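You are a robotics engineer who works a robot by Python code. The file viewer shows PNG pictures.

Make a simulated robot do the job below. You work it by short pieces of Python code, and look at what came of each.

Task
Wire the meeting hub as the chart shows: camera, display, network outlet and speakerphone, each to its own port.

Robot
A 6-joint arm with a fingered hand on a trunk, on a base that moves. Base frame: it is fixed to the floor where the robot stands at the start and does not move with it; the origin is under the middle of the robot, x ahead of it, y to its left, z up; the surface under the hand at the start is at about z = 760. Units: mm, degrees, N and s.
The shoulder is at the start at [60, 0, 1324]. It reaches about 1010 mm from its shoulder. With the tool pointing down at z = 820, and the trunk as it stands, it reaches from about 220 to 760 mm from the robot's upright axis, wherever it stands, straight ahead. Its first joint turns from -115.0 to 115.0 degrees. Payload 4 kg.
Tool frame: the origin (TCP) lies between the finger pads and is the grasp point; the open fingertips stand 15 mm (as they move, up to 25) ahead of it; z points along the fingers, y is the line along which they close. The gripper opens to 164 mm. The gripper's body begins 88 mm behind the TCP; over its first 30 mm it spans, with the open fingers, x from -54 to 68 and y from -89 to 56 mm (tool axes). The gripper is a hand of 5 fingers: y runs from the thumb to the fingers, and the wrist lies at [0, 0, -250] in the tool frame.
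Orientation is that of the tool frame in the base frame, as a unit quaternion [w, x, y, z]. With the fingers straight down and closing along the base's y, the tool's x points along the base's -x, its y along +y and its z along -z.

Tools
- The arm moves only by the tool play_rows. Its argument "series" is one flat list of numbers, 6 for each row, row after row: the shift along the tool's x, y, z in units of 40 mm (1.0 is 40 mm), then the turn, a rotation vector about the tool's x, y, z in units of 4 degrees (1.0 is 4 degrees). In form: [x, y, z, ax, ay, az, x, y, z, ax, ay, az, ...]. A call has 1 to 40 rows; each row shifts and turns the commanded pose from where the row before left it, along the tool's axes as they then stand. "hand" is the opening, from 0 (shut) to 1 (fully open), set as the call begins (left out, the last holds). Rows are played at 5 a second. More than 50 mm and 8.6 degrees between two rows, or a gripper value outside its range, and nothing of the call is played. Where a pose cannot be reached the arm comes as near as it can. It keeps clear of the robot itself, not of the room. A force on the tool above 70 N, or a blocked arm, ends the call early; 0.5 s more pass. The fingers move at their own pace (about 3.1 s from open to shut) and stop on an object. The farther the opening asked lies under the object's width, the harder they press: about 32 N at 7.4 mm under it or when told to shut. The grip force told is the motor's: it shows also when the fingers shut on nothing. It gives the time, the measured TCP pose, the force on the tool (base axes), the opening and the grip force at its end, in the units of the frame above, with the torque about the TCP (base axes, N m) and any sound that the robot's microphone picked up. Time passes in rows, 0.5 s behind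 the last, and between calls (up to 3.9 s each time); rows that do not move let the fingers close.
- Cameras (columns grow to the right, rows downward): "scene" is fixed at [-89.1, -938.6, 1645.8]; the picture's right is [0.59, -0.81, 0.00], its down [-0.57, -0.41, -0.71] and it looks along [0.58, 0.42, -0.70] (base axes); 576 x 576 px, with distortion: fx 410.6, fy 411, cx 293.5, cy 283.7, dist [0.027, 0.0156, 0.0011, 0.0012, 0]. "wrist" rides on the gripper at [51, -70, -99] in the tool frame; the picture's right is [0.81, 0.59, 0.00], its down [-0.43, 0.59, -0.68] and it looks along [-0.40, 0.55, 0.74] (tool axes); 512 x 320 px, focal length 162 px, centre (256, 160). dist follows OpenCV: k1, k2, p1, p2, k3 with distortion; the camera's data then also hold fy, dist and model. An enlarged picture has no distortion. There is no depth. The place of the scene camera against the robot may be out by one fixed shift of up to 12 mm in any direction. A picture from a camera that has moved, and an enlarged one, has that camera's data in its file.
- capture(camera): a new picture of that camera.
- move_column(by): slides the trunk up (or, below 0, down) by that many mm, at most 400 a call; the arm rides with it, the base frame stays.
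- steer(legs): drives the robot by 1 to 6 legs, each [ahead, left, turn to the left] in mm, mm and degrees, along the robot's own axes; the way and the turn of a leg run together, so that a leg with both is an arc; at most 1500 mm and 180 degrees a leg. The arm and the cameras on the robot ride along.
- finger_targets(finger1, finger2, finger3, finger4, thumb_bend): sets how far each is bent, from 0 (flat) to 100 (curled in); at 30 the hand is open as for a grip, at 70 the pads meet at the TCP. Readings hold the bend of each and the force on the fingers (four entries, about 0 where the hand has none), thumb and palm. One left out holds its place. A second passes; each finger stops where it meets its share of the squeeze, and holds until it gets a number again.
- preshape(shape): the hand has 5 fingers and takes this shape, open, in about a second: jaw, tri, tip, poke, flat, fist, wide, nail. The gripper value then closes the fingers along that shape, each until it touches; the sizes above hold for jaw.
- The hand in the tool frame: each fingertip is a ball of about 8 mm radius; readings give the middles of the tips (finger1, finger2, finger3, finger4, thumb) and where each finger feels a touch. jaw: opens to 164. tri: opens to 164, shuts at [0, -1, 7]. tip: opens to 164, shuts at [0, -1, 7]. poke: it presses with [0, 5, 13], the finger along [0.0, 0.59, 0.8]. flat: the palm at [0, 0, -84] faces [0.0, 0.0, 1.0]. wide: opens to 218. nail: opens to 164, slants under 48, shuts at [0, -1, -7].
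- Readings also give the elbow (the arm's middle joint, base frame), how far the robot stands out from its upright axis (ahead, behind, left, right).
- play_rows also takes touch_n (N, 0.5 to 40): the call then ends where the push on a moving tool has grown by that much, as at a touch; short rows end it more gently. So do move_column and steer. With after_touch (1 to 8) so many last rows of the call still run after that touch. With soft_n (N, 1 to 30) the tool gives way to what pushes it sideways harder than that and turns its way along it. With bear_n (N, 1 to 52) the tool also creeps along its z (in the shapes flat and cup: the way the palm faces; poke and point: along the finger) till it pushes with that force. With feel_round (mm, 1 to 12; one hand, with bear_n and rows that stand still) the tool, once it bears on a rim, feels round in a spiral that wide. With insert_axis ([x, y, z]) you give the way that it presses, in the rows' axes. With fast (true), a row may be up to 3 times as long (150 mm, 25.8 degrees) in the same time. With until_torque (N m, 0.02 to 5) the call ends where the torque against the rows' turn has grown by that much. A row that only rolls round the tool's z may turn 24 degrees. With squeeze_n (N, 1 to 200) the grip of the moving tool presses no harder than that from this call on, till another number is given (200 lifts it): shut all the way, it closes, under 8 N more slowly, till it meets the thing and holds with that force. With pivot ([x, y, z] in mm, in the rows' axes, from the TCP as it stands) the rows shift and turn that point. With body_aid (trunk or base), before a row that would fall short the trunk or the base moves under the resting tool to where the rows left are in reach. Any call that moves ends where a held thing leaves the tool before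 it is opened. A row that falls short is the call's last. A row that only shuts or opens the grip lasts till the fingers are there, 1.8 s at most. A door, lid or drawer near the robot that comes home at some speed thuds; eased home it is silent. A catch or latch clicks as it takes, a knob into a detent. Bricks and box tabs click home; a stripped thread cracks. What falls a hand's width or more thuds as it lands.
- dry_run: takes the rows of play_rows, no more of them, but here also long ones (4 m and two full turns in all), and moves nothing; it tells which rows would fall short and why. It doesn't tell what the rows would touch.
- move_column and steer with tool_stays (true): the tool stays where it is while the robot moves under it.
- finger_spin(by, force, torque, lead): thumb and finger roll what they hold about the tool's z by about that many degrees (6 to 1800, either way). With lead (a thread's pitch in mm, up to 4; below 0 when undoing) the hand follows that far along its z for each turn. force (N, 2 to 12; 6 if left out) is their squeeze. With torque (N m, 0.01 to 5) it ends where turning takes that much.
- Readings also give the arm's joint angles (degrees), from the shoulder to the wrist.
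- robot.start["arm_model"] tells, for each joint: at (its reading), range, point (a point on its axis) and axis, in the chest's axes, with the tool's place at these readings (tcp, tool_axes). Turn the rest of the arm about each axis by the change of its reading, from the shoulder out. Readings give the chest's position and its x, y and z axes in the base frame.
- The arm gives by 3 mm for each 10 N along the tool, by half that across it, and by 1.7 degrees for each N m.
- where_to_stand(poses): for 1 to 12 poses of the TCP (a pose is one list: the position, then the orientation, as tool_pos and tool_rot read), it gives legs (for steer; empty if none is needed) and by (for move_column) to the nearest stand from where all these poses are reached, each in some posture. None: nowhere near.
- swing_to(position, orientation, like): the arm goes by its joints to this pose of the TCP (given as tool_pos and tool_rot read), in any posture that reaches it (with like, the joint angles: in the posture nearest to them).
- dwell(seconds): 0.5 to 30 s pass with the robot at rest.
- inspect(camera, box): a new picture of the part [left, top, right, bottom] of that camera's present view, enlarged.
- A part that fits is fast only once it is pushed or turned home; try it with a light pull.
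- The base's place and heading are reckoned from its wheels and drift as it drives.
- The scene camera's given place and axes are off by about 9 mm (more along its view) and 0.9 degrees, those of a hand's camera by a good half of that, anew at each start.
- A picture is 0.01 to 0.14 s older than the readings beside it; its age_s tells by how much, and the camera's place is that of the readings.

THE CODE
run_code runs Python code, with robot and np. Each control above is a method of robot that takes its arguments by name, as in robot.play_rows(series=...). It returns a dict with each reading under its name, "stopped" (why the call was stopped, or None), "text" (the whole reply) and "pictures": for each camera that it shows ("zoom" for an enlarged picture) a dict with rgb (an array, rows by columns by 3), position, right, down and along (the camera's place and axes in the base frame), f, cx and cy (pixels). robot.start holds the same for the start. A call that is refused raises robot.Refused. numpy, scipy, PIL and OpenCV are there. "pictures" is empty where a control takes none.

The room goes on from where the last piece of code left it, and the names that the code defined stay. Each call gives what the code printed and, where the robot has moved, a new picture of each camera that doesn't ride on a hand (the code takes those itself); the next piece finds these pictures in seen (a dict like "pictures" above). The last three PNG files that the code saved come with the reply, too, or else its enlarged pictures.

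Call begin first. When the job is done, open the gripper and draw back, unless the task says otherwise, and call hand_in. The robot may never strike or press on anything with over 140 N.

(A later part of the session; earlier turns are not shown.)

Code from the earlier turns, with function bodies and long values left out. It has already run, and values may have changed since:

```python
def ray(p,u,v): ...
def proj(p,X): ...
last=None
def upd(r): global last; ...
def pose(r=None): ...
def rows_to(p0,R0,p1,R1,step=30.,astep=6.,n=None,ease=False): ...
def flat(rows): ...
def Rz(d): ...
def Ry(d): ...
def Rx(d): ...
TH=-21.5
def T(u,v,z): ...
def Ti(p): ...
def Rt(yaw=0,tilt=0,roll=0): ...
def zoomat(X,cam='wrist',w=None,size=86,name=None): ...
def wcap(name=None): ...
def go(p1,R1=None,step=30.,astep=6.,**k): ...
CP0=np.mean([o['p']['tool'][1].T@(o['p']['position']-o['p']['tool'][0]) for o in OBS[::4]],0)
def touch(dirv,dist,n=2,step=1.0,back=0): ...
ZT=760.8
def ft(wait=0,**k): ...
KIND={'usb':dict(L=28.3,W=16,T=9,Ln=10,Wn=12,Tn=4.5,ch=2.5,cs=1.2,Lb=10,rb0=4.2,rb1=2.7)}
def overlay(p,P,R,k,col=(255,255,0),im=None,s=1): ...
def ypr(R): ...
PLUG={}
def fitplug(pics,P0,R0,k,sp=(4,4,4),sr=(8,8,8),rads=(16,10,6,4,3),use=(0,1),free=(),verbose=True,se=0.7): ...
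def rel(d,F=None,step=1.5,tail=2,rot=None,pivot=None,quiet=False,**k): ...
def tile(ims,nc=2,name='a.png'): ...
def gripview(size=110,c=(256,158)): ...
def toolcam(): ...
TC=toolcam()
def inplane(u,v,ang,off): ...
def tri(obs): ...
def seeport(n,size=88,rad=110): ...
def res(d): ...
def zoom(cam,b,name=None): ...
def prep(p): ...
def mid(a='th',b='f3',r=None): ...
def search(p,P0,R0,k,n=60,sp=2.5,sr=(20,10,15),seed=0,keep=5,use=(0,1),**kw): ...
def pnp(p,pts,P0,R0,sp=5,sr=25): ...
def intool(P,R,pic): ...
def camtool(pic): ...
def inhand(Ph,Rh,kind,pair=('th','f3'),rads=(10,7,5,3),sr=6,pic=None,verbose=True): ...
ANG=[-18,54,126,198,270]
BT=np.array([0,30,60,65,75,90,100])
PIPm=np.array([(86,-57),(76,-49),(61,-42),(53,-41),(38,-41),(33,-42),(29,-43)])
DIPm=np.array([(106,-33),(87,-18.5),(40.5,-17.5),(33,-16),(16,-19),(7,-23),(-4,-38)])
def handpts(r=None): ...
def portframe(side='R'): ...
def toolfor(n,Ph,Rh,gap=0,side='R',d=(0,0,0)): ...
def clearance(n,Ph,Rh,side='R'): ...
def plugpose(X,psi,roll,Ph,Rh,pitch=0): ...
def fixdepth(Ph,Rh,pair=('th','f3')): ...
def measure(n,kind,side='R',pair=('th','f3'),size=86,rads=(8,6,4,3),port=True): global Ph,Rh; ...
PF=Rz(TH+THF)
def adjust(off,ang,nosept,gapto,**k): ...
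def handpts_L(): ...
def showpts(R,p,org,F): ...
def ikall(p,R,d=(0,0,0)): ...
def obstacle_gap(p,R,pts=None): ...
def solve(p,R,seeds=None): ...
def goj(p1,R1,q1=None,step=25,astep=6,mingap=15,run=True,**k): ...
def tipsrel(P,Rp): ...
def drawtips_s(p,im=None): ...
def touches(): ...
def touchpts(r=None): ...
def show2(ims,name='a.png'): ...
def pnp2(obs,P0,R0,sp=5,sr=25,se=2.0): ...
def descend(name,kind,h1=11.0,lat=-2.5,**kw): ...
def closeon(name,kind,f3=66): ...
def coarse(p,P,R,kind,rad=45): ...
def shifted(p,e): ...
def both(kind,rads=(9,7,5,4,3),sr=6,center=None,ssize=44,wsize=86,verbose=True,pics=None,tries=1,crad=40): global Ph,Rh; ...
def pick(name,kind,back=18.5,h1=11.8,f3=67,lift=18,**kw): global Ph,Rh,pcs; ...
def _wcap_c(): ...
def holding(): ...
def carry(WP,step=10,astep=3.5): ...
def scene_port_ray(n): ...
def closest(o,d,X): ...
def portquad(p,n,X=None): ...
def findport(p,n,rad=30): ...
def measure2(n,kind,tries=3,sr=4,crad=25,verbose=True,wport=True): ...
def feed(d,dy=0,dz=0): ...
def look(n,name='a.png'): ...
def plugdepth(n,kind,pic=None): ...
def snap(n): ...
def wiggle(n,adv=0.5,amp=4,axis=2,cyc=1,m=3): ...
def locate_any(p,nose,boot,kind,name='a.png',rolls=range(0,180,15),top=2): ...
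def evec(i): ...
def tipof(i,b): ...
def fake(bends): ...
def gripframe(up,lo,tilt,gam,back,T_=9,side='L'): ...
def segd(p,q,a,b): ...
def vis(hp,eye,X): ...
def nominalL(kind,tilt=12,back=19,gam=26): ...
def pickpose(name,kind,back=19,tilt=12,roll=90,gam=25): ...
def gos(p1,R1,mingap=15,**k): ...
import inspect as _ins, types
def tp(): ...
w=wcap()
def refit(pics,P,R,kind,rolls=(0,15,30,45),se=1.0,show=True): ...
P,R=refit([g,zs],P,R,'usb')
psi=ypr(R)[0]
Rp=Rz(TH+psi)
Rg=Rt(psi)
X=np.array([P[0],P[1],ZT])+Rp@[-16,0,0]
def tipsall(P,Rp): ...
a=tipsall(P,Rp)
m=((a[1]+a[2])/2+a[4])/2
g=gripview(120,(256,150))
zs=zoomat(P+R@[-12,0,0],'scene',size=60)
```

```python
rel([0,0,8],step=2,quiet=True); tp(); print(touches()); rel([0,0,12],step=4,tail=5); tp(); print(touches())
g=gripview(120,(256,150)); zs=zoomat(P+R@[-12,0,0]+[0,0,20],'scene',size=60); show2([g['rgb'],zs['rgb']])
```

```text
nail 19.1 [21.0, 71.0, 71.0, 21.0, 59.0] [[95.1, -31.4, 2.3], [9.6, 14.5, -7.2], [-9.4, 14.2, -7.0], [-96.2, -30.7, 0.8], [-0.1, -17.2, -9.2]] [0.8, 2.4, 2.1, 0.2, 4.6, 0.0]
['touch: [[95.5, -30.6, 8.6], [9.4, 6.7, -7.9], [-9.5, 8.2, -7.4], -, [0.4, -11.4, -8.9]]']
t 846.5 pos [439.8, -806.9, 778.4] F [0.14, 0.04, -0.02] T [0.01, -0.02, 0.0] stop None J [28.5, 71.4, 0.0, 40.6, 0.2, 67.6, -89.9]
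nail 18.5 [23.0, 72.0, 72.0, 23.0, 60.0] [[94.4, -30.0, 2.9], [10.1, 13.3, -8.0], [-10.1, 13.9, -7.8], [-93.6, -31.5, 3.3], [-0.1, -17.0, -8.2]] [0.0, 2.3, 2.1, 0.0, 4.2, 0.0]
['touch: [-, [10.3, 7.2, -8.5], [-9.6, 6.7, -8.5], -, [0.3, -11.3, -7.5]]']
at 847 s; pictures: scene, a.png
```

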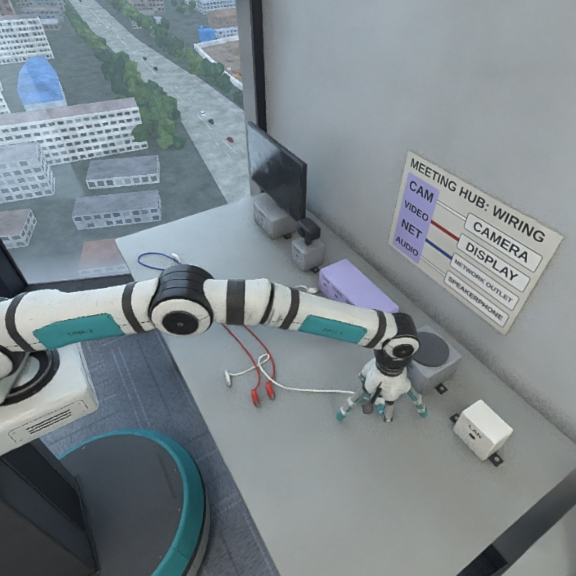

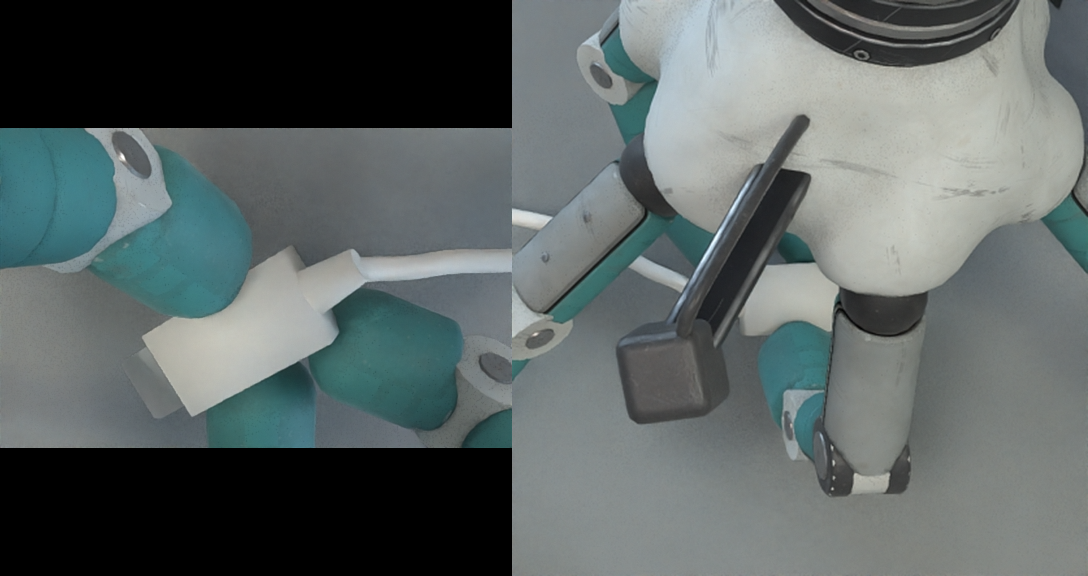

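```python
p,Rc=pose(); Ph,Rh=np.array([-16,-2.,-8]),Rt(0).T@Rz(TH)@Rx(30)
g=gripview(100,(250,150)); t,Rt_=camtool(g); k=KIND['usb']
e=coarse(g,t+Rt_@Ph,Rt_@Rh,'usb',40)[0]; P1,R1,_=fitplug([g],t+Rt_@Ph+e,Rt_@Rh,k,sp=(1.5,1.5,1.5),rads=(10,7,5,3))
Ph,Rh=intool(P1,R1,g); print(Ph,ypr(Rt(0)@Rh))
gos(T(680,-560,835),Rt(-10),mingap=5,step=10,quiet=True)
gos(T(680,-404,826),Rt(0),step=10,quiet=True)
go(T(778,-404,826),Rt(0),step=6,touch_n=3); tp(); print(touches())
zs=zoomat(T(811,-410,830),'scene',size=90); g=gripview(140,(240,160)); show2([g['rgb'],zs['rgb']])
```

```text
fit n,inl (117, 113) P [ 717.5 -598.3  790.9] ypr [-27.6   0.8  31.3] sd [0.19, 0.07, 0.2, 0.62, 0.29, 0.36] {}
[-15.8  -2.3  -9.7] [ 1.4  1.  31.1]
t 857.2 pos [575.5, -661.2, 827.5] F [-0.2, 1.6, -0.8] T [0.03, 0.01, -0.02] stop None J [13.1, 67.0, 0.0, 42.2, 0.3, 70.2, -103.9]
   err [-0.3 -0.2  1.5] [-0.1 -0.7  0.3]
nail 19.1 [23.0, 72.0, 72.0, 23.0, 60.0] [[94.4, -30.0, 2.9], [9.9, 14.3, -8.4], [-10.1, 13.9, -7.8], [-93.6, -31.5, 3.3], [-0.1, -17.0, -8.2]] [0.1, 2.6, 2.2, 0.0, 4.8, 0.0]
['touch: [-, [11.1, 7.1, -8.4], [-9.1, 6.8, -8.3], -, [-0.2, -11.1, -8.8]]']
at 857 s; pictures: scene, a.png
```

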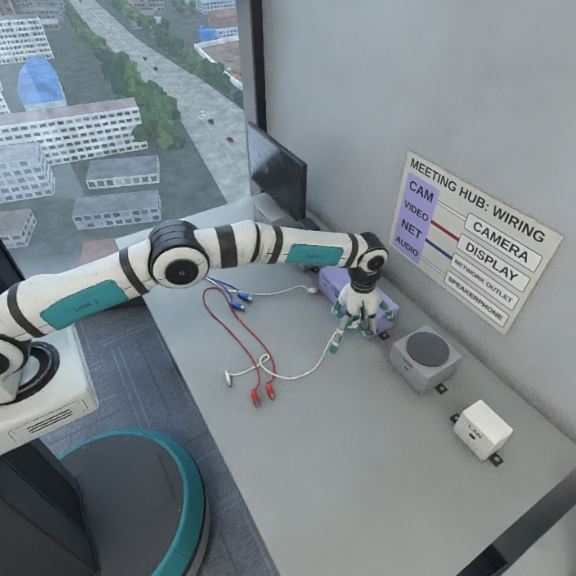

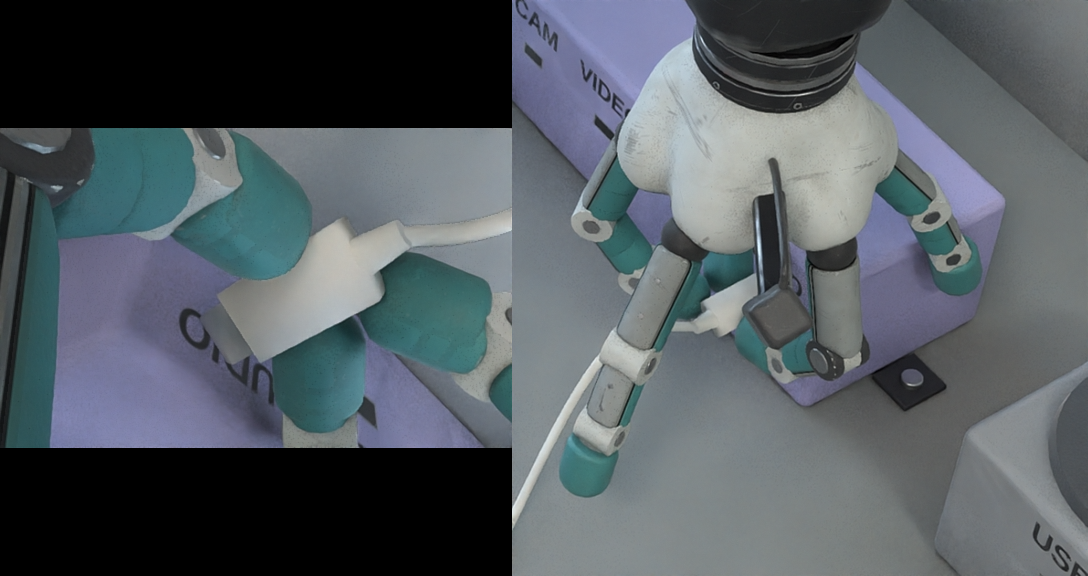

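```python
rel([0,0,-5],PF,step=2,quiet=True)
touch(PF[:,0],12,n=2.5,step=0.5); print(Ti(pose()[0]))
ims=[gripview(86,(245,150))['rgb']]
for i in range(7):
    rel([0.6,0,0],PF,step=0.6,tail=4,quiet=True); F=PF.T@np.array(last['mean force']); print(i,Ti(pose()[0]),F,last['finger forces'],touchpts())
    if abs(F[0])>13: break
ims.append(gripview(86,(245,150))['rgb']); show2(ims)
```

```text
t 860.0 pos [576.7, -661.7, 821.5] F [-2.5, 1.8, 1.0] T [-0.01, -0.07, 0.12] stop stopped in row 4: the force on the tool changed by as much as was asked; the commanded pose now lies on the row's line, as far along as the tool got J [13.1, 67.7, 0.0, 41.6, 0.4, 70.0, -104.1]
[ 779.1 -404.3  821.5]
0 [ 778.9 -404.4  821.6] [-4.   0.   0.9] [0.0, 2.3, 6.6, 0.7, 4.6, 0.0] [None, [9.8, 7.5, -8.0], [-32.5, 35.8, -17.4], [-87.4, -20.0, -16.5], [0.1, -10.8, -6.8]]
1 [ 779.1 -404.4  821.6] [-5.2  0.2  1. ] [0.1, 2.2, 7.8, 0.7, 4.7, 0.0] [None, [10.1, 7.0, -7.3], [-32.4, 36.2, -18.2], [-87.0, -20.3, -16.6], [1.0, -11.4, -6.8]]
2 [ 779.1 -404.4  821.6] [-5.3  0.2  1.1] [0.0, 2.2, 7.8, 0.7, 4.7, 0.0] [None, [10.1, 7.6, -8.2], [-32.8, 36.0, -18.2], [-86.8, -20.9, -17.6], [0.0, -10.8, -8.1]]
3 [ 779.5 -403.8  821.1] [-6.6  0.9  2. ] [0.0, 2.2, 9.1, 0.6, 4.5, 0.0] [None, [9.5, 7.5, -8.3], [-33.2, 36.4, -18.7], [-86.7, -19.6, -18.5], [-0.3, -11.2, -6.9]]
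4 [ 780.3 -403.1  820.3] [-7.8  0.3  2.3] [0.0, 2.2, 10.2, 0.9, 4.6, 0.0] [None, [9.5, 6.9, -9.6], [-31.3, 36.1, -19.1], [-87.2, -19.3, -16.7], [0.4, -11.1, -6.8]]
5 [ 780.4 -403.1  820.2] [-7.2  0.   1.9] [0.0, 2.1, 9.7, 0.8, 5.1, 0.0] [None, [10.8, 6.1, -8.8], [-32.5, 35.6, -18.0], [-87.3, -20.5, -18.3], [-0.4, -10.9, -7.3]]
6 [ 781.7 -403.7  821.5] [-8.6 -0.1  1.5] [0.0, 2.1, 11.2, 0.8, 5.0, 0.1] [None, [10.5, 6.2, -9.8], [-30.6, 35.8, -17.8], [-87.1, -19.3, -17.9], [0.4, -10.7, -6.2]]
Traceback (most recent call last):
  File "code121", line 7, in <module>
    ims.append(gripview(86,(245,150))['rgb']); show2(ims)
                                               ~~~~~^^^^^
  File "code74", line 23, in show2
    a=np.zeros((576,512,3),np.uint8); a[128:448]=ims[0]; Image.fromarray(np.hstack([a,ims[1]])).save(name)
                                                                         ~~~~~~~~~^^^^^^^^^^^^
ValueError: all the input array dimensions except for the concatenation axis must match exactly, but along dimension 0, the array at index 0 has size 576 and the array at index 1 has size 320
at 869 s; pictures: scene, 895_zoom.png, 903_zoom.png
```

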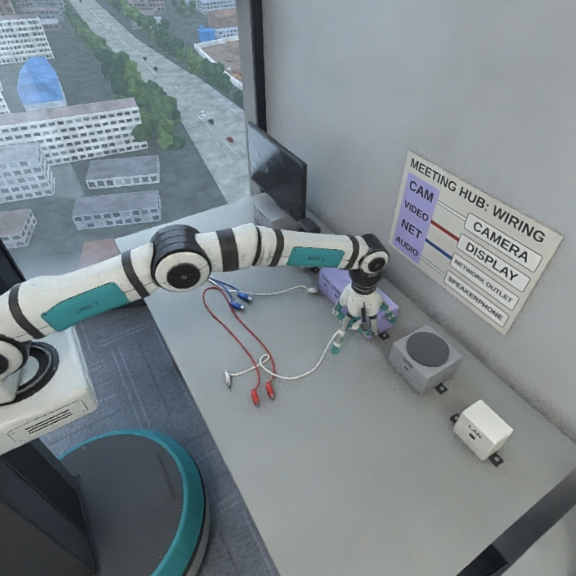

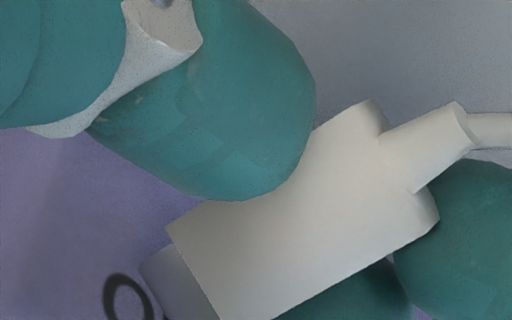

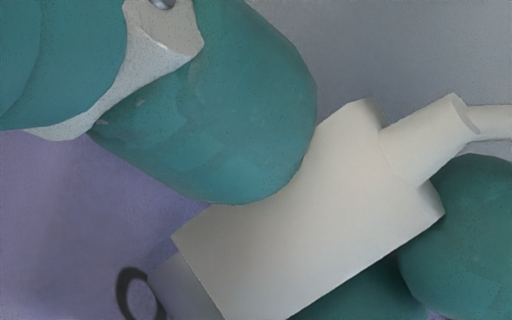

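```python
rel([-20,0,0],PF,step=3,quiet=True); rel([0,-5,0],PF,step=3,quiet=True); tp(); print(touches())
Rg=Rt(0,18); print(np.round(Rz(-TH)@Rg,2))
npt=Ph+Rh@[9,0,0]
go(T(803,-408,834)-Rg@npt,Rg,step=4,astep=3,touch_n=3,tail=3); tp(); print(touches())
ax=Rg@Rh[:,0]
touch(ax,12,n=2.2,step=0.5); print(Ti(pose()[0]),touchpts())
zs=zoomat(T(811,-410,830),'scene',size=90); g=gripview(140,(240,160)); show2([g['rgb'],zs['rgb']])
```

```text
nail 18.5 [23.0, 72.0, 72.0, 23.0, 60.0] [[93.8, -30.5, 3.3], [9.5, 13.5, -7.9], [-9.4, 13.2, -7.5], [-94.0, -29.6, 3.2], [-0.1, -17.0, -8.2]] [0.0, 2.6, 1.8, 0.0, 4.5, 0.1]
['touch: [-, [9.5, 7.1, -9.2], [-10.1, 8.0, -9.0], -, [0.2, -11.2, -6.4]]']
[[-0.9 -0.   0.3]
 [ 0.   1.  -0. ]
 [-0.3  0.  -0.9]]
t 874.4 pos [578.1, -662.5, 819.6] F [0.07, 0.06, -0.07] T [-0.01, 0.0, -0.02] stop None J [14.6, 53.8, 0.0, 69.8, 6.9, 39.3, -109.6]
   err [-1.1  1.9  2.3] [-0.2  0.1 -0.1]
nail 15.0 [23.0, 73.0, 73.0, 23.0, 61.0] [[93.8, -30.5, 3.3], [7.8, 11.3, -8.7], [-8.4, 11.1, -8.6], [-94.0, -29.6, 3.2], [-0.7, -14.2, -9.8]] [0.1, 0.2, 0.5, 0.0, 0.8, 0.1]
['touch: [-, -, [-6.4, 5.6, -9.8], -, [1.8, -7.1, -5.5]]']
t 878.6 pos [584.2, -665.2, 821.4] F [-2.1, 0.2, -0.6] T [0.02, -0.02, 0.03] stop stopped in row 19: the force on the tool changed by as much as was asked; the commanded pose now lies on the row's line, as far along as the tool got J [14.4, 54.8, 0.0, 67.4, 6.7, 40.6, -109.3]
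[ 787.3 -404.8  821.4] [None, [5.0, 4.9, -9.4], [-4.9, 4.8, -8.7], None, [1.1, -6.4, -5.8]]
at 879 s; pictures: scene, a.png
```

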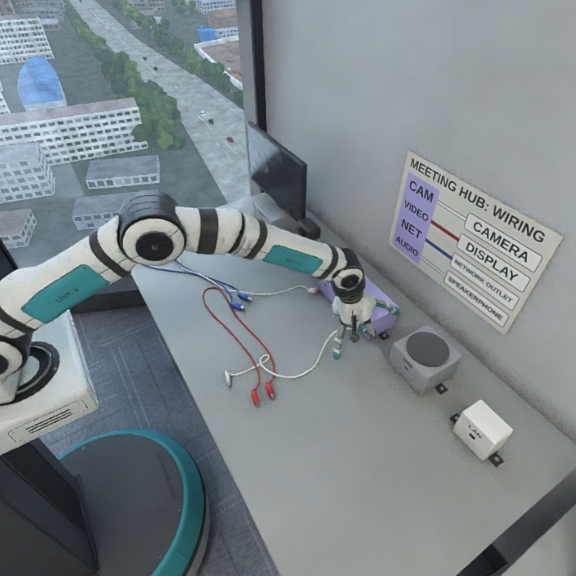

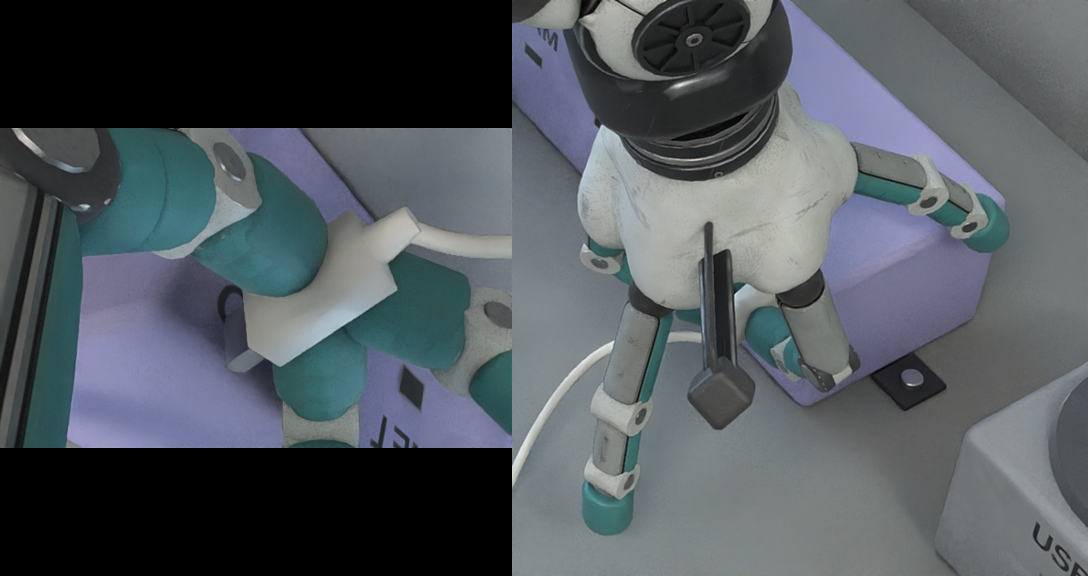

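```python
def pushtest(n,d=0.6,lim=13,dirv=None):
    dirv=ax if dirv is None else dirv
    for i in range(n):
        rel(dirv*d,step=d,tail=4,quiet=True); F=PF.T@np.array(last['mean force']); print(i,Ti(pose()[0]),F,last['grip_width'],last['finger forces'],touchpts())
        if np.linalg.norm(F)>lim or last['stopped']: break
tp()
ims=[gripview(100,(245,160))['rgb']]
pushtest(6)
ims.append(gripview(100,(245,160))['rgb']); tile(ims)
```

```text
nail 10.8 [21.0, 74.0, 74.0, 22.0, 62.0] [[96.7, -31.6, 1.4], [6.7, 10.0, -7.4], [-7.8, 9.8, -7.7], [-95.9, -30.6, 1.0], [0.0, -11.8, -9.3]] [0.0, 2.2, 4.2, 0.0, 3.3, 0.0]
0 [ 787.3 -404.8  821.4] [-1.9 -0.7 -0. ] 10.7 [0.0, 2.4, 4.6, 0.0, 3.6, 0.0] [None, [5.5, 5.1, -8.1], [-5.4, 4.7, -7.9], None, [1.2, -6.2, -7.0]]
1 [ 787.9 -404.8  821.4] [-3.7 -0.2  0.5] 10.7 [0.1, 2.7, 7.0, 0.0, 4.2, 0.1] [None, [5.4, 4.9, -7.6], [-28.2, 28.4, -11.5], None, [0.2, -5.9, -6.5]]
2 [ 787.8 -404.8  821.4] [-3.7 -0.2  0.3] 10.4 [0.1, 2.7, 7.0, 0.0, 4.3, 0.0] [None, [4.5, 5.1, -7.9], [-28.6, 27.8, -11.2], None, [0.9, -5.6, -6.3]]
3 [ 788.9 -405.3  820.7] [-5.6  0.6  0.7] 10.4 [0.0, 3.0, 9.0, 0.0, 4.2, 0.0] [None, [5.3, 4.6, -9.2], [-26.9, 28.0, -10.7], None, [2.0, -6.1, -6.6]]
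4 [ 789.4 -405.2  820.8] [-6.7 -0.5  0.5] 10.4 [0.1, 3.8, 11.8, 0.1, 4.7, 0.0] [None, [4.8, 5.2, -7.3], [-27.1, 28.1, -11.9], None, [1.9, -5.8, -6.2]]
5 [ 789.4 -405.6  821.7] [-7.3 -0.4  0.4] 10.4 [0.0, 3.8, 12.0, 0.0, 4.6, 0.1] [None, [4.3, 6.0, -6.7], [-27.1, 27.6, -11.0], None, [1.4, -6.4, -6.0]]
at 885 s; pictures: scene, a.png
```

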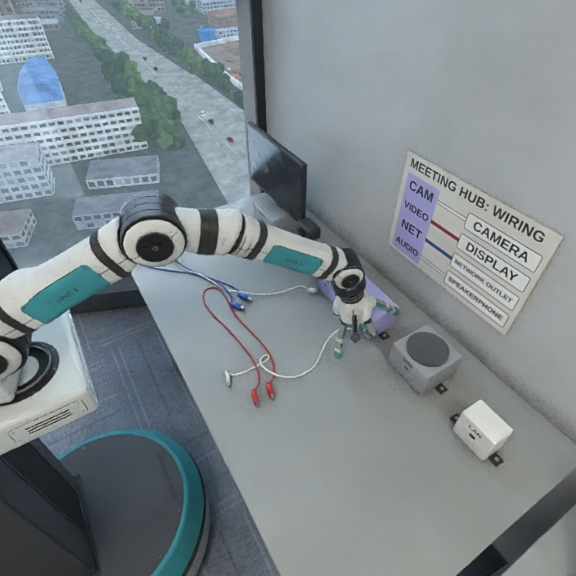

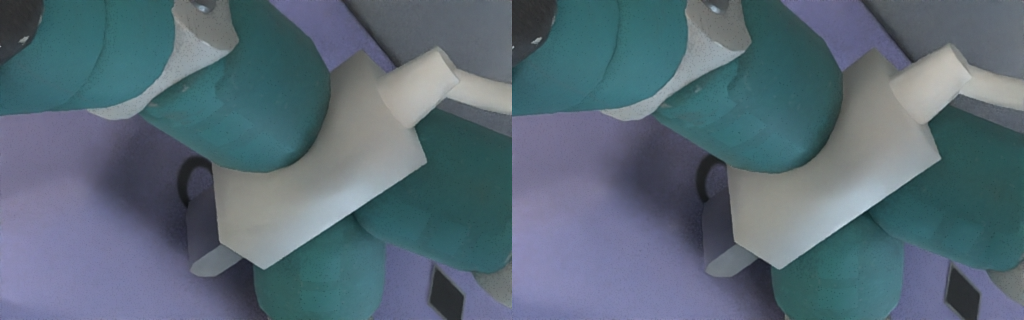

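```python
rel([-25,0,0],PF,step=3,quiet=True); rel([-25,-15,0],PF,step=6,quiet=True)
go(T(715,-430,790),Rt(0,0),step=5,astep=3,quiet=True)
for sq in (8,12,18):
    upd(robot.play_rows(series=[0]*6*8,hand=0,squeeze_n=sq)); print(sq,last['gripper_force'],end=' '); tp(); print(touchpts())
g=gripview(100,(245,160)); zs=zoomat(pose()[0],'scene',size=70); show2([g['rgb'],zs['rgb']])
```

```text
8 7.7 nail 9.2 [27.0, 74.0, 73.0, 27.0, 62.0] [[88.7, -29.4, 5.6], [7.4, 9.8, -8.1], [-6.8, 9.8, -8.0], [-89.4, -28.4, 5.4], [-0.2, -11.6, -8.0]] [0.1, 5.2, 3.7, 0.0, 7.1, 0.1]
[None, [6.4, 4.3, -5.7], [-5.3, 5.0, -7.5], None, [0.7, -5.8, -5.4]]
12 11.9 nail 8.8 [27.0, 74.0, 74.0, 27.0, 62.0] [[88.7, -29.4, 5.6], [7.4, 9.8, -8.1], [-6.8, 9.8, -8.0], [-89.4, -28.4, 5.4], [-0.2, -11.6, -8.0]] [0.0, 8.2, 5.5, 0.1, 10.3, 0.1]
[None, [6.2, 4.2, -4.1], [-5.1, 5.1, -6.8], None, [2.0, -5.6, -4.5]]
18 17.9 nail 8.3 [27.0, 74.0, 74.0, 27.0, 62.0] [[88.7, -29.4, 5.6], [7.4, 9.8, -8.1], [-5.8, 8.4, -8.2], [-89.4, -28.4, 5.4], [0.2, -11.4, -8.1]] [0.1, 10.8, 8.9, 0.0, 15.5, 0.1]
[None, [6.4, 3.3, -2.2], [-4.4, 4.6, -7.4], None, [1.1, -5.8, -4.1]]
at 896 s; pictures: scene, a.png
```

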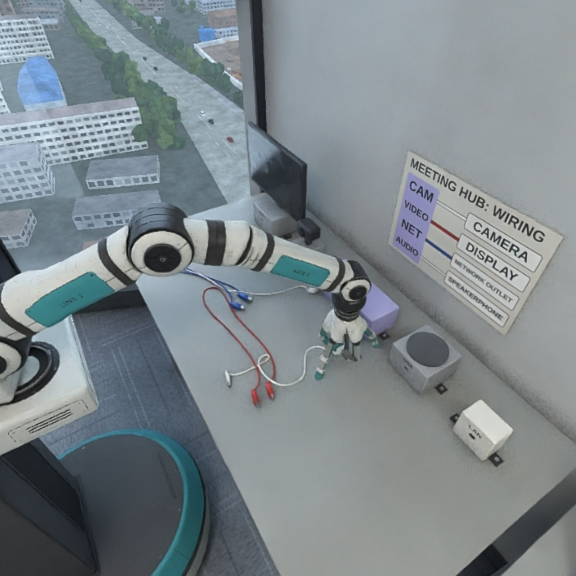

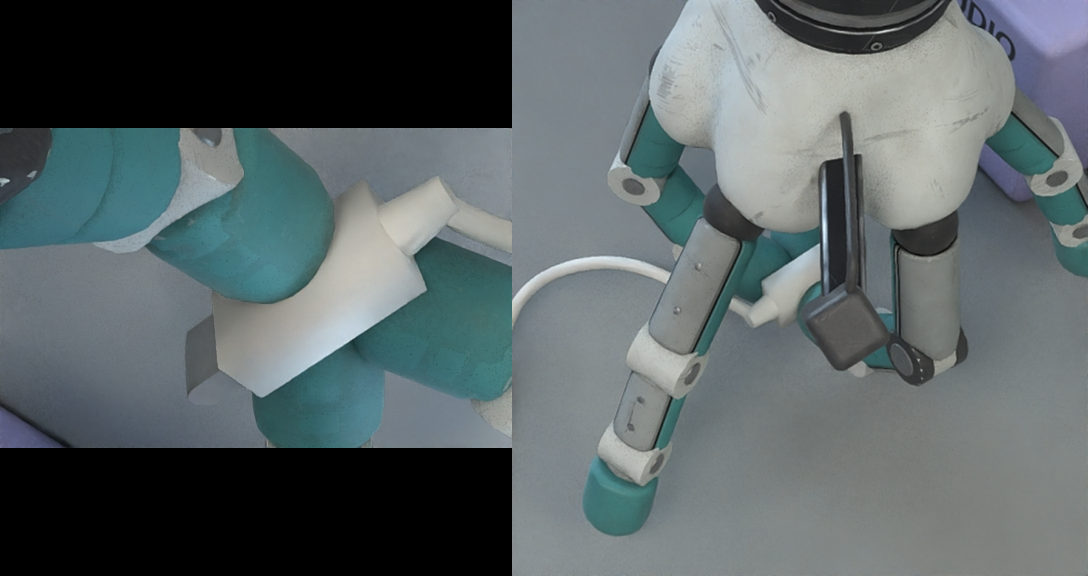

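```python
touch([0,0,-1],22,n=3,step=1); print(last['finger forces'],touchpts())
rel([0,0,-1.5],tail=3,quiet=True); print(last['mean force'],last['finger forces'])
for i in range(6):
    p0,R0=pose(); rows=rows_to(p0,R0,p0+PF@[0,-2,0],R0,n=2)
    upd(robot.play_rows(series=flat(rows))); print(Ti(pose()[0]),PF.T@np.array(last['ft_force']),last['finger forces'])
rel([0,0,10],step=2,quiet=True); tp()
```

```text
t 901.4 pos [506.8, -661.0, 771.5] F [-0.4, -1.0, 1.2] T [-0.03, 0.02, 0.03] stop stopped in row 22: the force on the tool changed by as much as was asked; the commanded pose now lies on the row's line, as far along as the tool got J [16.3, 59.8, 0.0, 64.0, -0.3, 55.9, -106.3]
[0.8, 11.4, 7.9, 0.9, 15.6, 0.1] [[89.5, -30.1, 12.6], [5.5, 4.4, -3.2], [-4.9, 4.8, -7.4], [-89.9, -30.1, 12.2], [0.6, -6.0, -4.1]]
[0.41, -0.18, 3.65] [1.9, 11.3, 7.9, 1.6, 15.6, 0.1]
[ 714.5 -431.3  771.9] [-0.4  1.2  4.2] [2.0, 11.3, 7.9, 1.8, 15.6, 0.0]
[ 714.9 -434.   771.1] [-0.2  2.5  3.7] [1.9, 11.5, 7.6, 1.9, 15.7, 0.0]
[ 713.5 -435.7  772.3] [0.1 1.7 2.5] [1.4, 11.9, 7.4, 1.4, 15.9, 0.1]
[ 712.8 -438.5  771.6] [0.3 1.4 2.6] [1.5, 11.8, 7.4, 1.3, 15.8, 0.1]
[ 715.  -438.8  771.5] [-0.1  1.6  2.6] [1.3, 11.7, 7.4, 1.1, 15.8, 0.0]
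[ 714.1 -440.   771.8] [0.9 0.6 3.1] [1.6, 12.1, 7.5, 1.5, 16.3, 0.1]
nail 7.8 [26.0, 74.0, 74.0, 26.0, 62.0] [[90.7, -28.9, 4.8], [6.6, 9.5, -7.7], [-6.9, 8.2, -6.2], [-89.8, -28.6, 5.7], [0.2, -11.4, -8.1]] [0.1, 12.7, 6.5, 0.1, 16.9, 0.0]
at 908 s; pictures: scene
```

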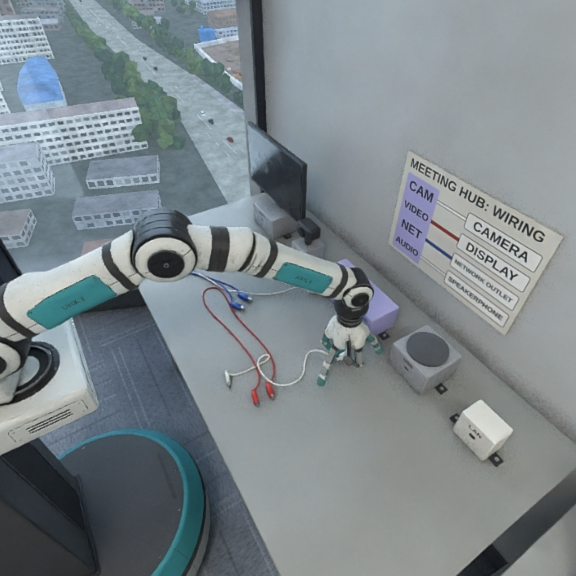

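```python
upd(robot.play_rows(series=[0]*6*5,hand=0,squeeze_n=7)); tp()
ft(0.5,finger1=0,finger4=0); tp(); print(touchpts())
touch([0,0,-1],24,n=2.3,step=1); print(last['finger forces'],touchpts(),Ti(pose()[0]))
upd(robot.play_rows(series=[0]*6*8,hand=28/164)); tp()
rel([0,0,15],step=3,quiet=True); rel([0,0,35],step=8,quiet=True)
ft(0.5,finger2=40,finger3=40,thumb_bend=35)
X=T(730,-440,768); w=wcap(); g=zoomat(X,'wrist',w=w,size=100); zs=zoomat(X,'scene',size=60); show2([g['rgb'],zs['rgb']])
```

```text
nail 8.3 [26.0, 74.0, 73.0, 26.0, 62.0] [[90.7, -28.9, 4.8], [6.6, 9.5, -7.7], [-6.9, 9.7, -6.8], [-89.8, -28.6, 5.7], [0.2, -11.4, -8.1]] [0.0, 5.9, 2.5, 0.0, 7.3, 0.0]
fingers 89.8 [16.0, 73.0, 73.0, 16.0, 62.0] [[101.9, -32.8, -3.6], [7.3, 10.0, -8.4], [-7.9, 9.4, -6.9], [-102.3, -33.0, -1.8], [0.2, -11.4, -8.1]] [0.0, 4.0, 2.4, 0.0, 5.2, 0.0]
[None, [6.6, 4.9, -6.0], [-5.8, 5.3, -7.3], None, [0.2, -5.0, -6.6]]
t 915.3 pos [503.1, -672.8, 763.5] F [-0.2, -0.1, -0.6] T [0.02, 0.01, -0.02] stop stopped in row 19: the force on the tool changed by as much as was asked; the commanded pose now lies on the row's line, as far along as the tool got J [17.3, 61.2, 0.0, 62.6, -0.2, 55.9, -107.4]
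[0.0, 4.1, 2.3, 0.0, 5.3, 0.0] [None, [5.7, 3.8, -6.4], [-5.8, 4.6, -7.5], None, [0.4, -5.7, -6.4]] [ 714.7 -441.6  763.5]
nail 27.9 [0.0, 69.0, 69.0, 0.0, 57.0] [[112.3, -35.9, -11.0], [13.3, 17.6, -7.0], [-13.2, 17.9, -7.3], [-112.1, -37.0, -10.5], [-0.4, -20.5, -8.1]] [0.0, 0.0, 0.1, 0.0, 0.0, 0.0]
at 923 s; pictures: scene, a.png
```

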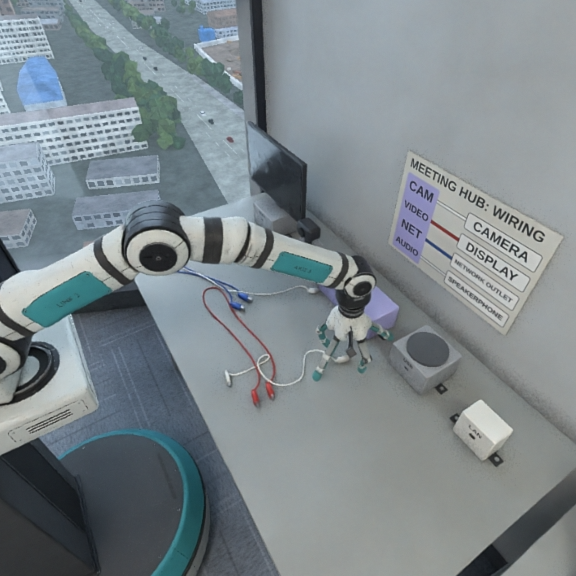

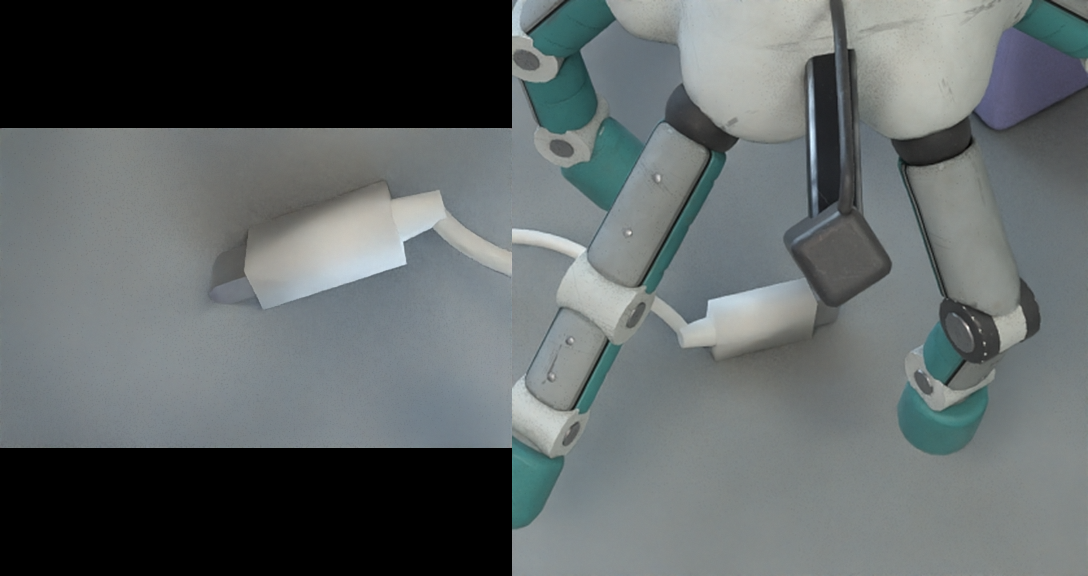

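```python
P,R=locate_any(g,(228,165),(443,78),'usb',name=None,rolls=(60,75,90,105))
P,R=refit([g,zs],P,R,'usb',rolls=(70,90,105),show=False); PLUG['w2a']=(P,R)
go(T(680,-440,880),Rt(0,10),quiet=True)
upd(robot.preshape(shape='nail')); upd(robot.play_rows(series=[0]*6*12,hand=19/164,squeeze_n=32)); tp()
ft(1,finger2=0,finger3=30); ft(7,finger1=100); tp()
ft(7,finger4=100); tp()
ft(2,finger3=62); tp()
p,Rc=pose(); z=zoomat(p+Rc@[0,0,-30],'scene',size=90); w=wcap(); show2([w['rgb'],z['rgb']])
```

```text
(82, 88) [ 726.5 -444.8  769.1] [-16.7  -0.5  88.9]
(72, 83) [ 726.9 -443.8  768.9] [-16.8  -0.6  98. ]
(66, 89) [ 726.7 -444.4  770. ] [-17.7  -2.2  98.9]
(52, 62) [ 726.2 -445.7  768.7] [-15.9   0.6  64.6]
(148, 128) [array([ 726.8, -444.6,  768.8]), array([ 726.3, -445.2,  768.8])] [-16.4  -0.2  90.5]
nail 19.7 [0.0, 71.0, 71.0, 0.0, 59.0] [[112.3, -35.9, -11.0], [10.0, 15.0, -7.0], [-9.5, 13.0, -7.1], [-112.1, -37.0, -10.5], [0.5, -18.6, -7.4]] [0.1, 0.0, 0.0, 0.0, 0.0, 0.0]
fingers 35.0 [100.0, 9.0, 30.0, 0.0, 58.0] [[-19.8, 6.3, -46.7], [66.3, 93.0, -9.4], [-53.0, 73.5, 6.8], [-112.1, -37.0, -10.5], [-0.1, -17.6, -8.1]] [0.0, 0.1, 0.0, 0.0, 0.0, 0.0]
fingers 40.0 [100.0, 9.0, 30.0, 90.0, 59.0] [[-21.6, 7.9, -52.1], [66.3, 93.0, -9.4], [-53.0, 73.5, 6.8], [14.7, 4.8, -26.5], [-0.1, -17.6, -8.1]] [0.0, 0.1, 0.0, 0.1, 0.0, 0.0]
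fingers 40.0 [100.0, 9.0, 62.0, 90.0, 59.0] [[-21.6, 7.9, -52.1], [66.3, 93.0, -9.4], [-13.7, 20.0, 6.5], [14.7, 4.8, -26.5], [-0.1, -17.6, -8.1]] [0.1, 0.0, 0.0, 0.0, 0.0, 0.1]
at 952 s; pictures: scene, a.png
```

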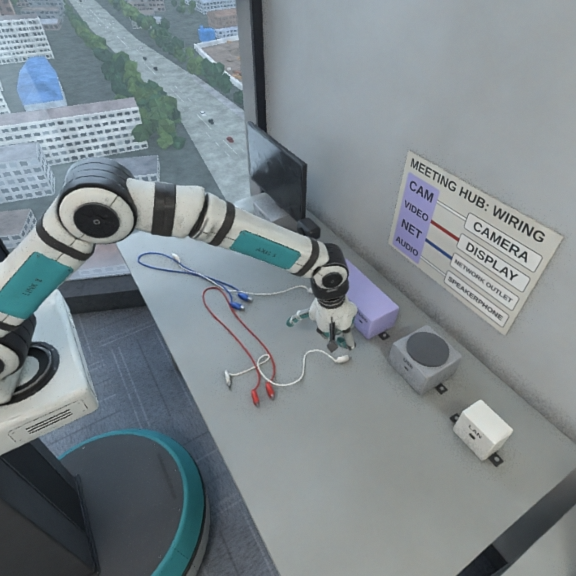

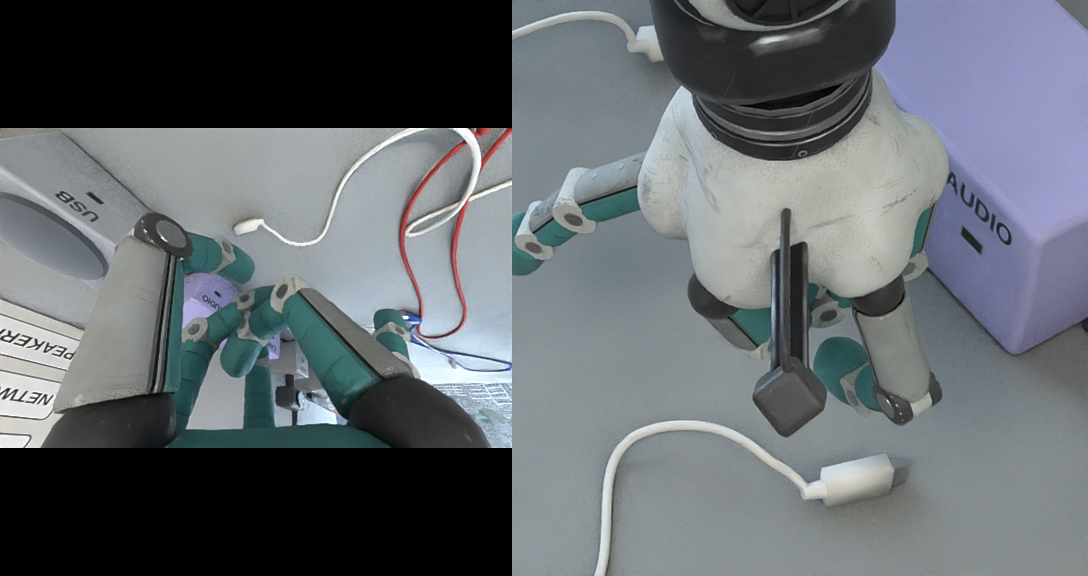

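```python
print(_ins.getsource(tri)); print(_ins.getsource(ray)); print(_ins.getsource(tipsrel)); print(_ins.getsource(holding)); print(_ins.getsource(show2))
p,Rc=pose()
for a,b in [((167,237-128),(897-512,413)),((222,255-128),(851-512,391))]:
    o,d=ray(w,*a); 
    X=tri([(w,*a),(z,*b)]); X=X[0] if isinstance(X,tuple) else X
    print(Rc.T@(X-p))
def frameM(kind,tilt=30,back=19,h=10.5,U=None,L=None,ru=6.0):
    k=KIND[kind]; U=np.array(U if U is not None else last['fingertips'][4],float)
    if L is None:
        bs=np.linspace(60,80,201); Ls=np.array([tipof(2,b) for b in bs]); i=np.argmin(abs(np.linalg.norm(Ls-U,axis=1)-(k['T']+ru+4.2))[:170]); L=Ls[i]; frameM.b=bs[i]
    d=(L-U)/np.linalg.norm(L-U); zt=-d; M=U+d*(ru+k['T']/2)
    a=np.array([0,0,1.])-zt[2]*zt; a/=np.linalg.norm(a); b=np.cross(zt,a); b*=np.sign(-b[0]); n=np.sin(np.radians(tilt))*a+np.cos(np.radians(tilt))*b; y=np.cross(zt,n)
    return M+n*back-y*(h-k['W']/2),np.array([n,y,zt]).T
Ph,Rh=frameM('usb'); print(frameM.b,Ph,Rh.round(2))
print(proj(TC,Ph+Rh@[9,0,0]),proj(TC,Ph),proj(TC,Ph+Rh@[-28,0,0]))
```

```text
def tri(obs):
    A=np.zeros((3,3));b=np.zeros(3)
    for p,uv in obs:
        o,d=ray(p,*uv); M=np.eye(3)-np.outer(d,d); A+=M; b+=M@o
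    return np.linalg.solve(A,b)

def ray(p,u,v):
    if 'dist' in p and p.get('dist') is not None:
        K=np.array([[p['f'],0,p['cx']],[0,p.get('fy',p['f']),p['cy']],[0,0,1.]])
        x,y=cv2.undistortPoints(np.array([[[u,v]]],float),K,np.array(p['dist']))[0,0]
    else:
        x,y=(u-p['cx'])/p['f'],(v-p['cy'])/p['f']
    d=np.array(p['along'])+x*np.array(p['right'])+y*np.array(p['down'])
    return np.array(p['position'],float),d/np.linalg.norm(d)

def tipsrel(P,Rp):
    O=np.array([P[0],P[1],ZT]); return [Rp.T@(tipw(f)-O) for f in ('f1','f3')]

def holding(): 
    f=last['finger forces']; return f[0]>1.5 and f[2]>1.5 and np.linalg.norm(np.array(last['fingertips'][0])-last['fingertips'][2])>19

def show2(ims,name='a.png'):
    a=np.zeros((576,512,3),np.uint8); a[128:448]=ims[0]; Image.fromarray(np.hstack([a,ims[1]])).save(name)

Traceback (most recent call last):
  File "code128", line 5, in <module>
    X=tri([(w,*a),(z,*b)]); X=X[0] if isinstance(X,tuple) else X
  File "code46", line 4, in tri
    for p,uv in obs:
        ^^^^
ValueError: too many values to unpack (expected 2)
at 952 s; pictures: none, as the robot has not moved
```

```python
p,Rc=pose()
for a,b in [((167,237-128),(897-512,413)),((222,255-128),(851-512,391))]:
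    print(Rc.T@(tri([(w,a),(z,b)])-p))
def frameM(kind,tilt=30,back=19,h=10.5,U=None,L=None,ru=6.0):
    k=KIND[kind]; U=np.array(U if U is not None else last['fingertips'][4],float)
    if L is None:
        bs=np.linspace(60,77,171); Ls=np.array([tipof(2,b) for b in bs]); i=np.argmin(abs(np.linalg.norm(Ls-U,axis=1)-(k['T']+ru+4.2))); L=Ls[i]; frameM.b=bs[i]
    d=(L-U)/np.linalg.norm(L-U); zt=-d; M=U+d*(ru+k['T']/2)
    a=np.array([0,0,1.])-zt[2]*zt; a/=np.linalg.norm(a); b=np.cross(zt,a); b*=np.sign(-b[0]); n=np.sin(np.radians(tilt))*a+np.cos(np.radians(tilt))*b; y=np.cross(zt,n)
    return M+n*back-y*(h-k['W']/2),np.array([n,y,zt]).T
Ph,Rh=frameM('usb'); print(frameM.b,Ph,Rh.round(2).tolist())
print(proj(TC,Ph+Rh@[9,0,0]),proj(TC,Ph),proj(TC,Ph+Rh@[-28,0,0]))
```

```text
[  6.2 -64.4 -38.2]
[ 12.  -44.6 -31.4]
75.0 [-15.2 -12.9   7. ] [[-0.87, -0.49, -0.02], [-0.2, 0.39, -0.9], [0.45, -0.78, -0.44]]
[222.8 145.5] [230.9 145.3] [260.9 144.7]
at 952 s; pictures: none, as the robot has not moved
```

```python
def handpts(r=None):
    r=r or last; out={}
    for i,a in enumerate(ANG):
        e=evec(i); b=r['bend'][i]; nm=['f1','f2','f3','f4','th'][i]; t=np.array(r['fingertips'][i],float)
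        f=lambda M:e*np.interp(b,BT,M[:,0])+[0,0,np.interp(b,BT,M[:,1])]
        dip,pip=f(DIPm),f(PIPm)
        if 50<b<77 and t[2]<-4 and t@e>3: dip=t+e*23+[0,0,-13]; pip=e*(t@e*0.6+53)+[0,0,-38]
        out[nm+'tip']=(t,8); out[nm+'dip']=(dip,10); out[nm+'pip']=(pip,12); out[nm+'mcp']=(e*48+[0,0,-95],18)
    out['cam']=(CP0+[5,-7,-8],22); out['palm']=(np.array([0,0,-125.]),55); out['wrist']=(np.array([0,0,-250.]),60)
    return out
def lowest(p,R,n=4):
    L=sorted([((p+R@q)[2]-r-ZT,k) for k,(q,r) in handpts().items()]); return [(k,round(h,1)) for h,k in L[:n]]
P,R=PLUG['w2a']; psi=ypr(R)[0]; Rp=Rz(TH+psi); P=np.array([P[0],P[1],ZT+8])
p,Rg=plugpose(P,psi,90,Ph,Rh); print(lowest(p,Rg),obstacle_gap(p+[0,0,30],Rg)); print(solve(p,Rg))
gos(p+[0,0,50]+Rp@[0,-2,0],Rg,step=12,quiet=True,mingap=10)
go(p+[0,0,16]+Rp@[0,-2,0],Rg,step=6,tail=3,quiet=True); a=tipsall(P,Rp); print(a)
rel([-19-a[4][0],-12.3-a[4][1],0],Rp,tail=2,quiet=True); a=tipsall(P,Rp)
rel([0,0,10.8-a[4][2]],step=1,touch_n=3,tail=3); print(tipsall(P,Rp),last['finger forces'],touchpts())
g=gripview(120,(240,150)); zs=zoomat(P,'scene',size=70); show2([g['rgb'],zs['rgb']])
```

```text
[('thdip', np.float64(1.7)), ('thtip', np.float64(2.5)), ('thpip', np.float64(4.0)), ('f3tip', np.float64(12.3))] (np.float64(31.7), 'thdip', 'table')
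[  27.2   51.3    0.    90.7   68.9   33.4 -165.4]
[[-24.8  -8.6  80. ]
 [-99.4  87.9  36.3]
 [ -7.8  27.9  35.1]
 [-44.3   0.3  41. ]
 [-18.6 -12.1  25.3]]
t 958.8 pos [503.4, -664.0, 782.5] F [-0.8, -0.4, 2.4] T [-0.01, 0.0, -0.01] stop stopped in row 8: the force on the tool changed by as much as was asked; the commanded pose now lies on the row's line, as far along as the tool got J [27.6, 50.2, 0.0, 90.9, 67.4, 34.0, -164.1]
[[-23.9  -9.2  76.1]
 [-98.5  87.2  32. ]
 [ -6.9  27.3  31.1]
 [-43.3  -0.3  37. ]
 [-18.1 -12.8  23. ]] [0.0, 0.0, 0.1, 0.0, 2.1, 0.1] [None, None, None, None, [4.7, -10.8, -1.0]]
at 959 s; pictures: scene, a.png
```

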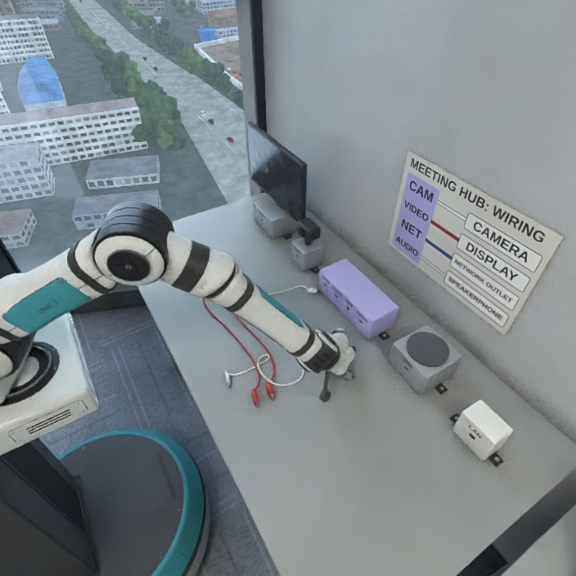

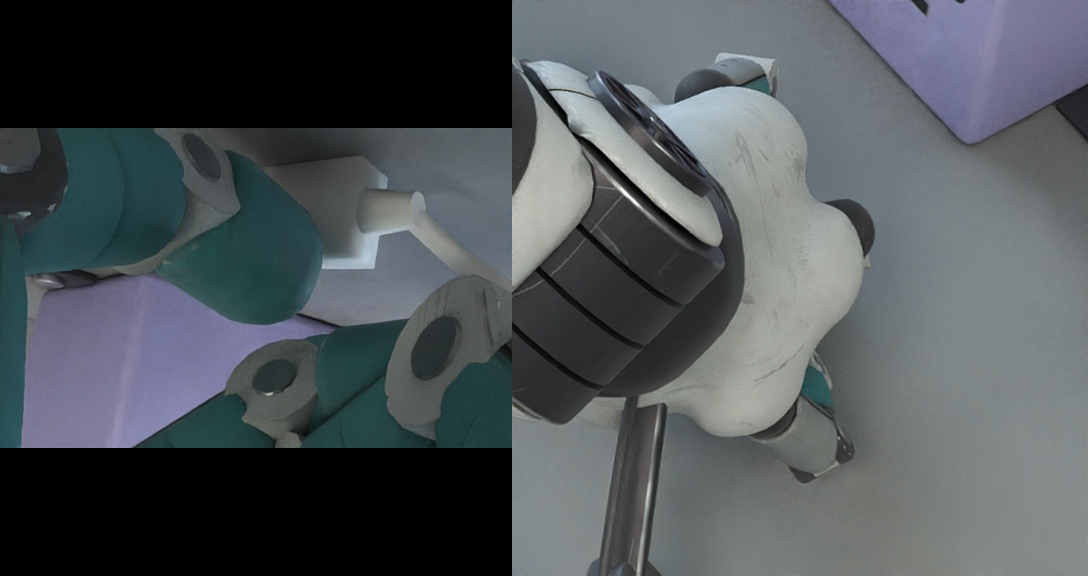

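```python
rel([0,0,12],step=3,quiet=True); rel([0,0,70],step=12,quiet=True)
ft(1,finger3=30,thumb_bend=30); ft(5,finger4=30); ft(5,finger1=30); tp()
ft(7,finger4=100); ft(7,finger2=100); tp()
ft(2,finger1=73,finger3=58,thumb_bend=20); tp()
for b in (64,66,68,69,70,71):
    ft(0.6,finger3=b); print(b,last['fingertips'][0],last['fingertips'][2],last['finger forces'],touchpts())
    if last['finger forces'][2]>10: break
ft(1,finger3=58); tp()
```

```text
fingers 91.1 [30.0, 9.0, 30.0, 30.0, 22.0] [[86.4, -27.6, 6.8], [66.3, 93.0, -9.4], [-52.9, 72.2, 7.8], [-85.3, -28.3, 6.6], [0.5, -90.0, 6.3]] [0.0, 0.0, 0.0, 0.0, 0.0, 0.0]
fingers 92.4 [30.0, 90.0, 30.0, 100.0, 30.0] [[86.4, -27.6, 6.8], [-9.1, -12.9, -27.1], [-52.9, 72.2, 7.8], [20.5, 5.6, -52.6], [0.1, -93.1, 6.3]] [0.0, 0.0, 0.0, 0.0, 0.1, 0.0]
fingers 90.5 [73.0, 90.0, 57.0, 100.0, 28.0] [[1.4, -1.1, 2.9], [-9.1, -12.9, -27.1], [-21.0, 28.3, 5.8], [20.5, 5.6, -52.6], [0.2, -107.3, -2.0]] [0.1, 0.0, 0.1, 0.1, 0.0, 0.0]
64 [1.4, -1.1, 2.9] [-12.0, 17.0, 7.0] [0.0, 0.0, 0.1, 0.1, 0.1, 0.1] [None, None, None, None, None]
66 [1.4, -1.1, 2.9] [-8.9, 13.6, 6.5] [0.0, 0.1, 0.0, 0.0, 0.0, 0.0] [None, None, None, None, None]
68 [1.4, -1.1, 2.9] [-6.5, 9.8, 7.3] [0.0, 0.0, 0.1, 0.0, 0.0, 0.1] [None, None, None, None, None]
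69 [1.4, -1.1, 2.9] [-5.9, 9.6, 6.5] [0.0, 0.0, 0.0, 0.0, 0.0, 0.0] [None, None, None, None, None]
70 [3.3, -2.0, 3.1] [-6.2, 8.2, 8.3] [0.1, 0.0, 0.1, 0.0, 0.0, 0.1] [None, None, None, None, None]
71 [3.3, -2.0, 3.1] [-6.1, 8.5, 6.8] [0.1, 0.1, 0.0, 0.0, 0.0, 0.0] [None, None, None, None, None]
fingers 90.9 [73.0, 90.0, 57.0, 100.0, 28.0] [[1.9, -0.9, 2.8], [-9.1, -12.9, -27.1], [-19.8, 28.1, 6.2], [20.5, 5.6, -52.6], [0.2, -107.3, -2.0]] [0.1, 0.1, 0.0, 0.0, 0.0, 0.1]
at 1007 s; pictures: scene
```

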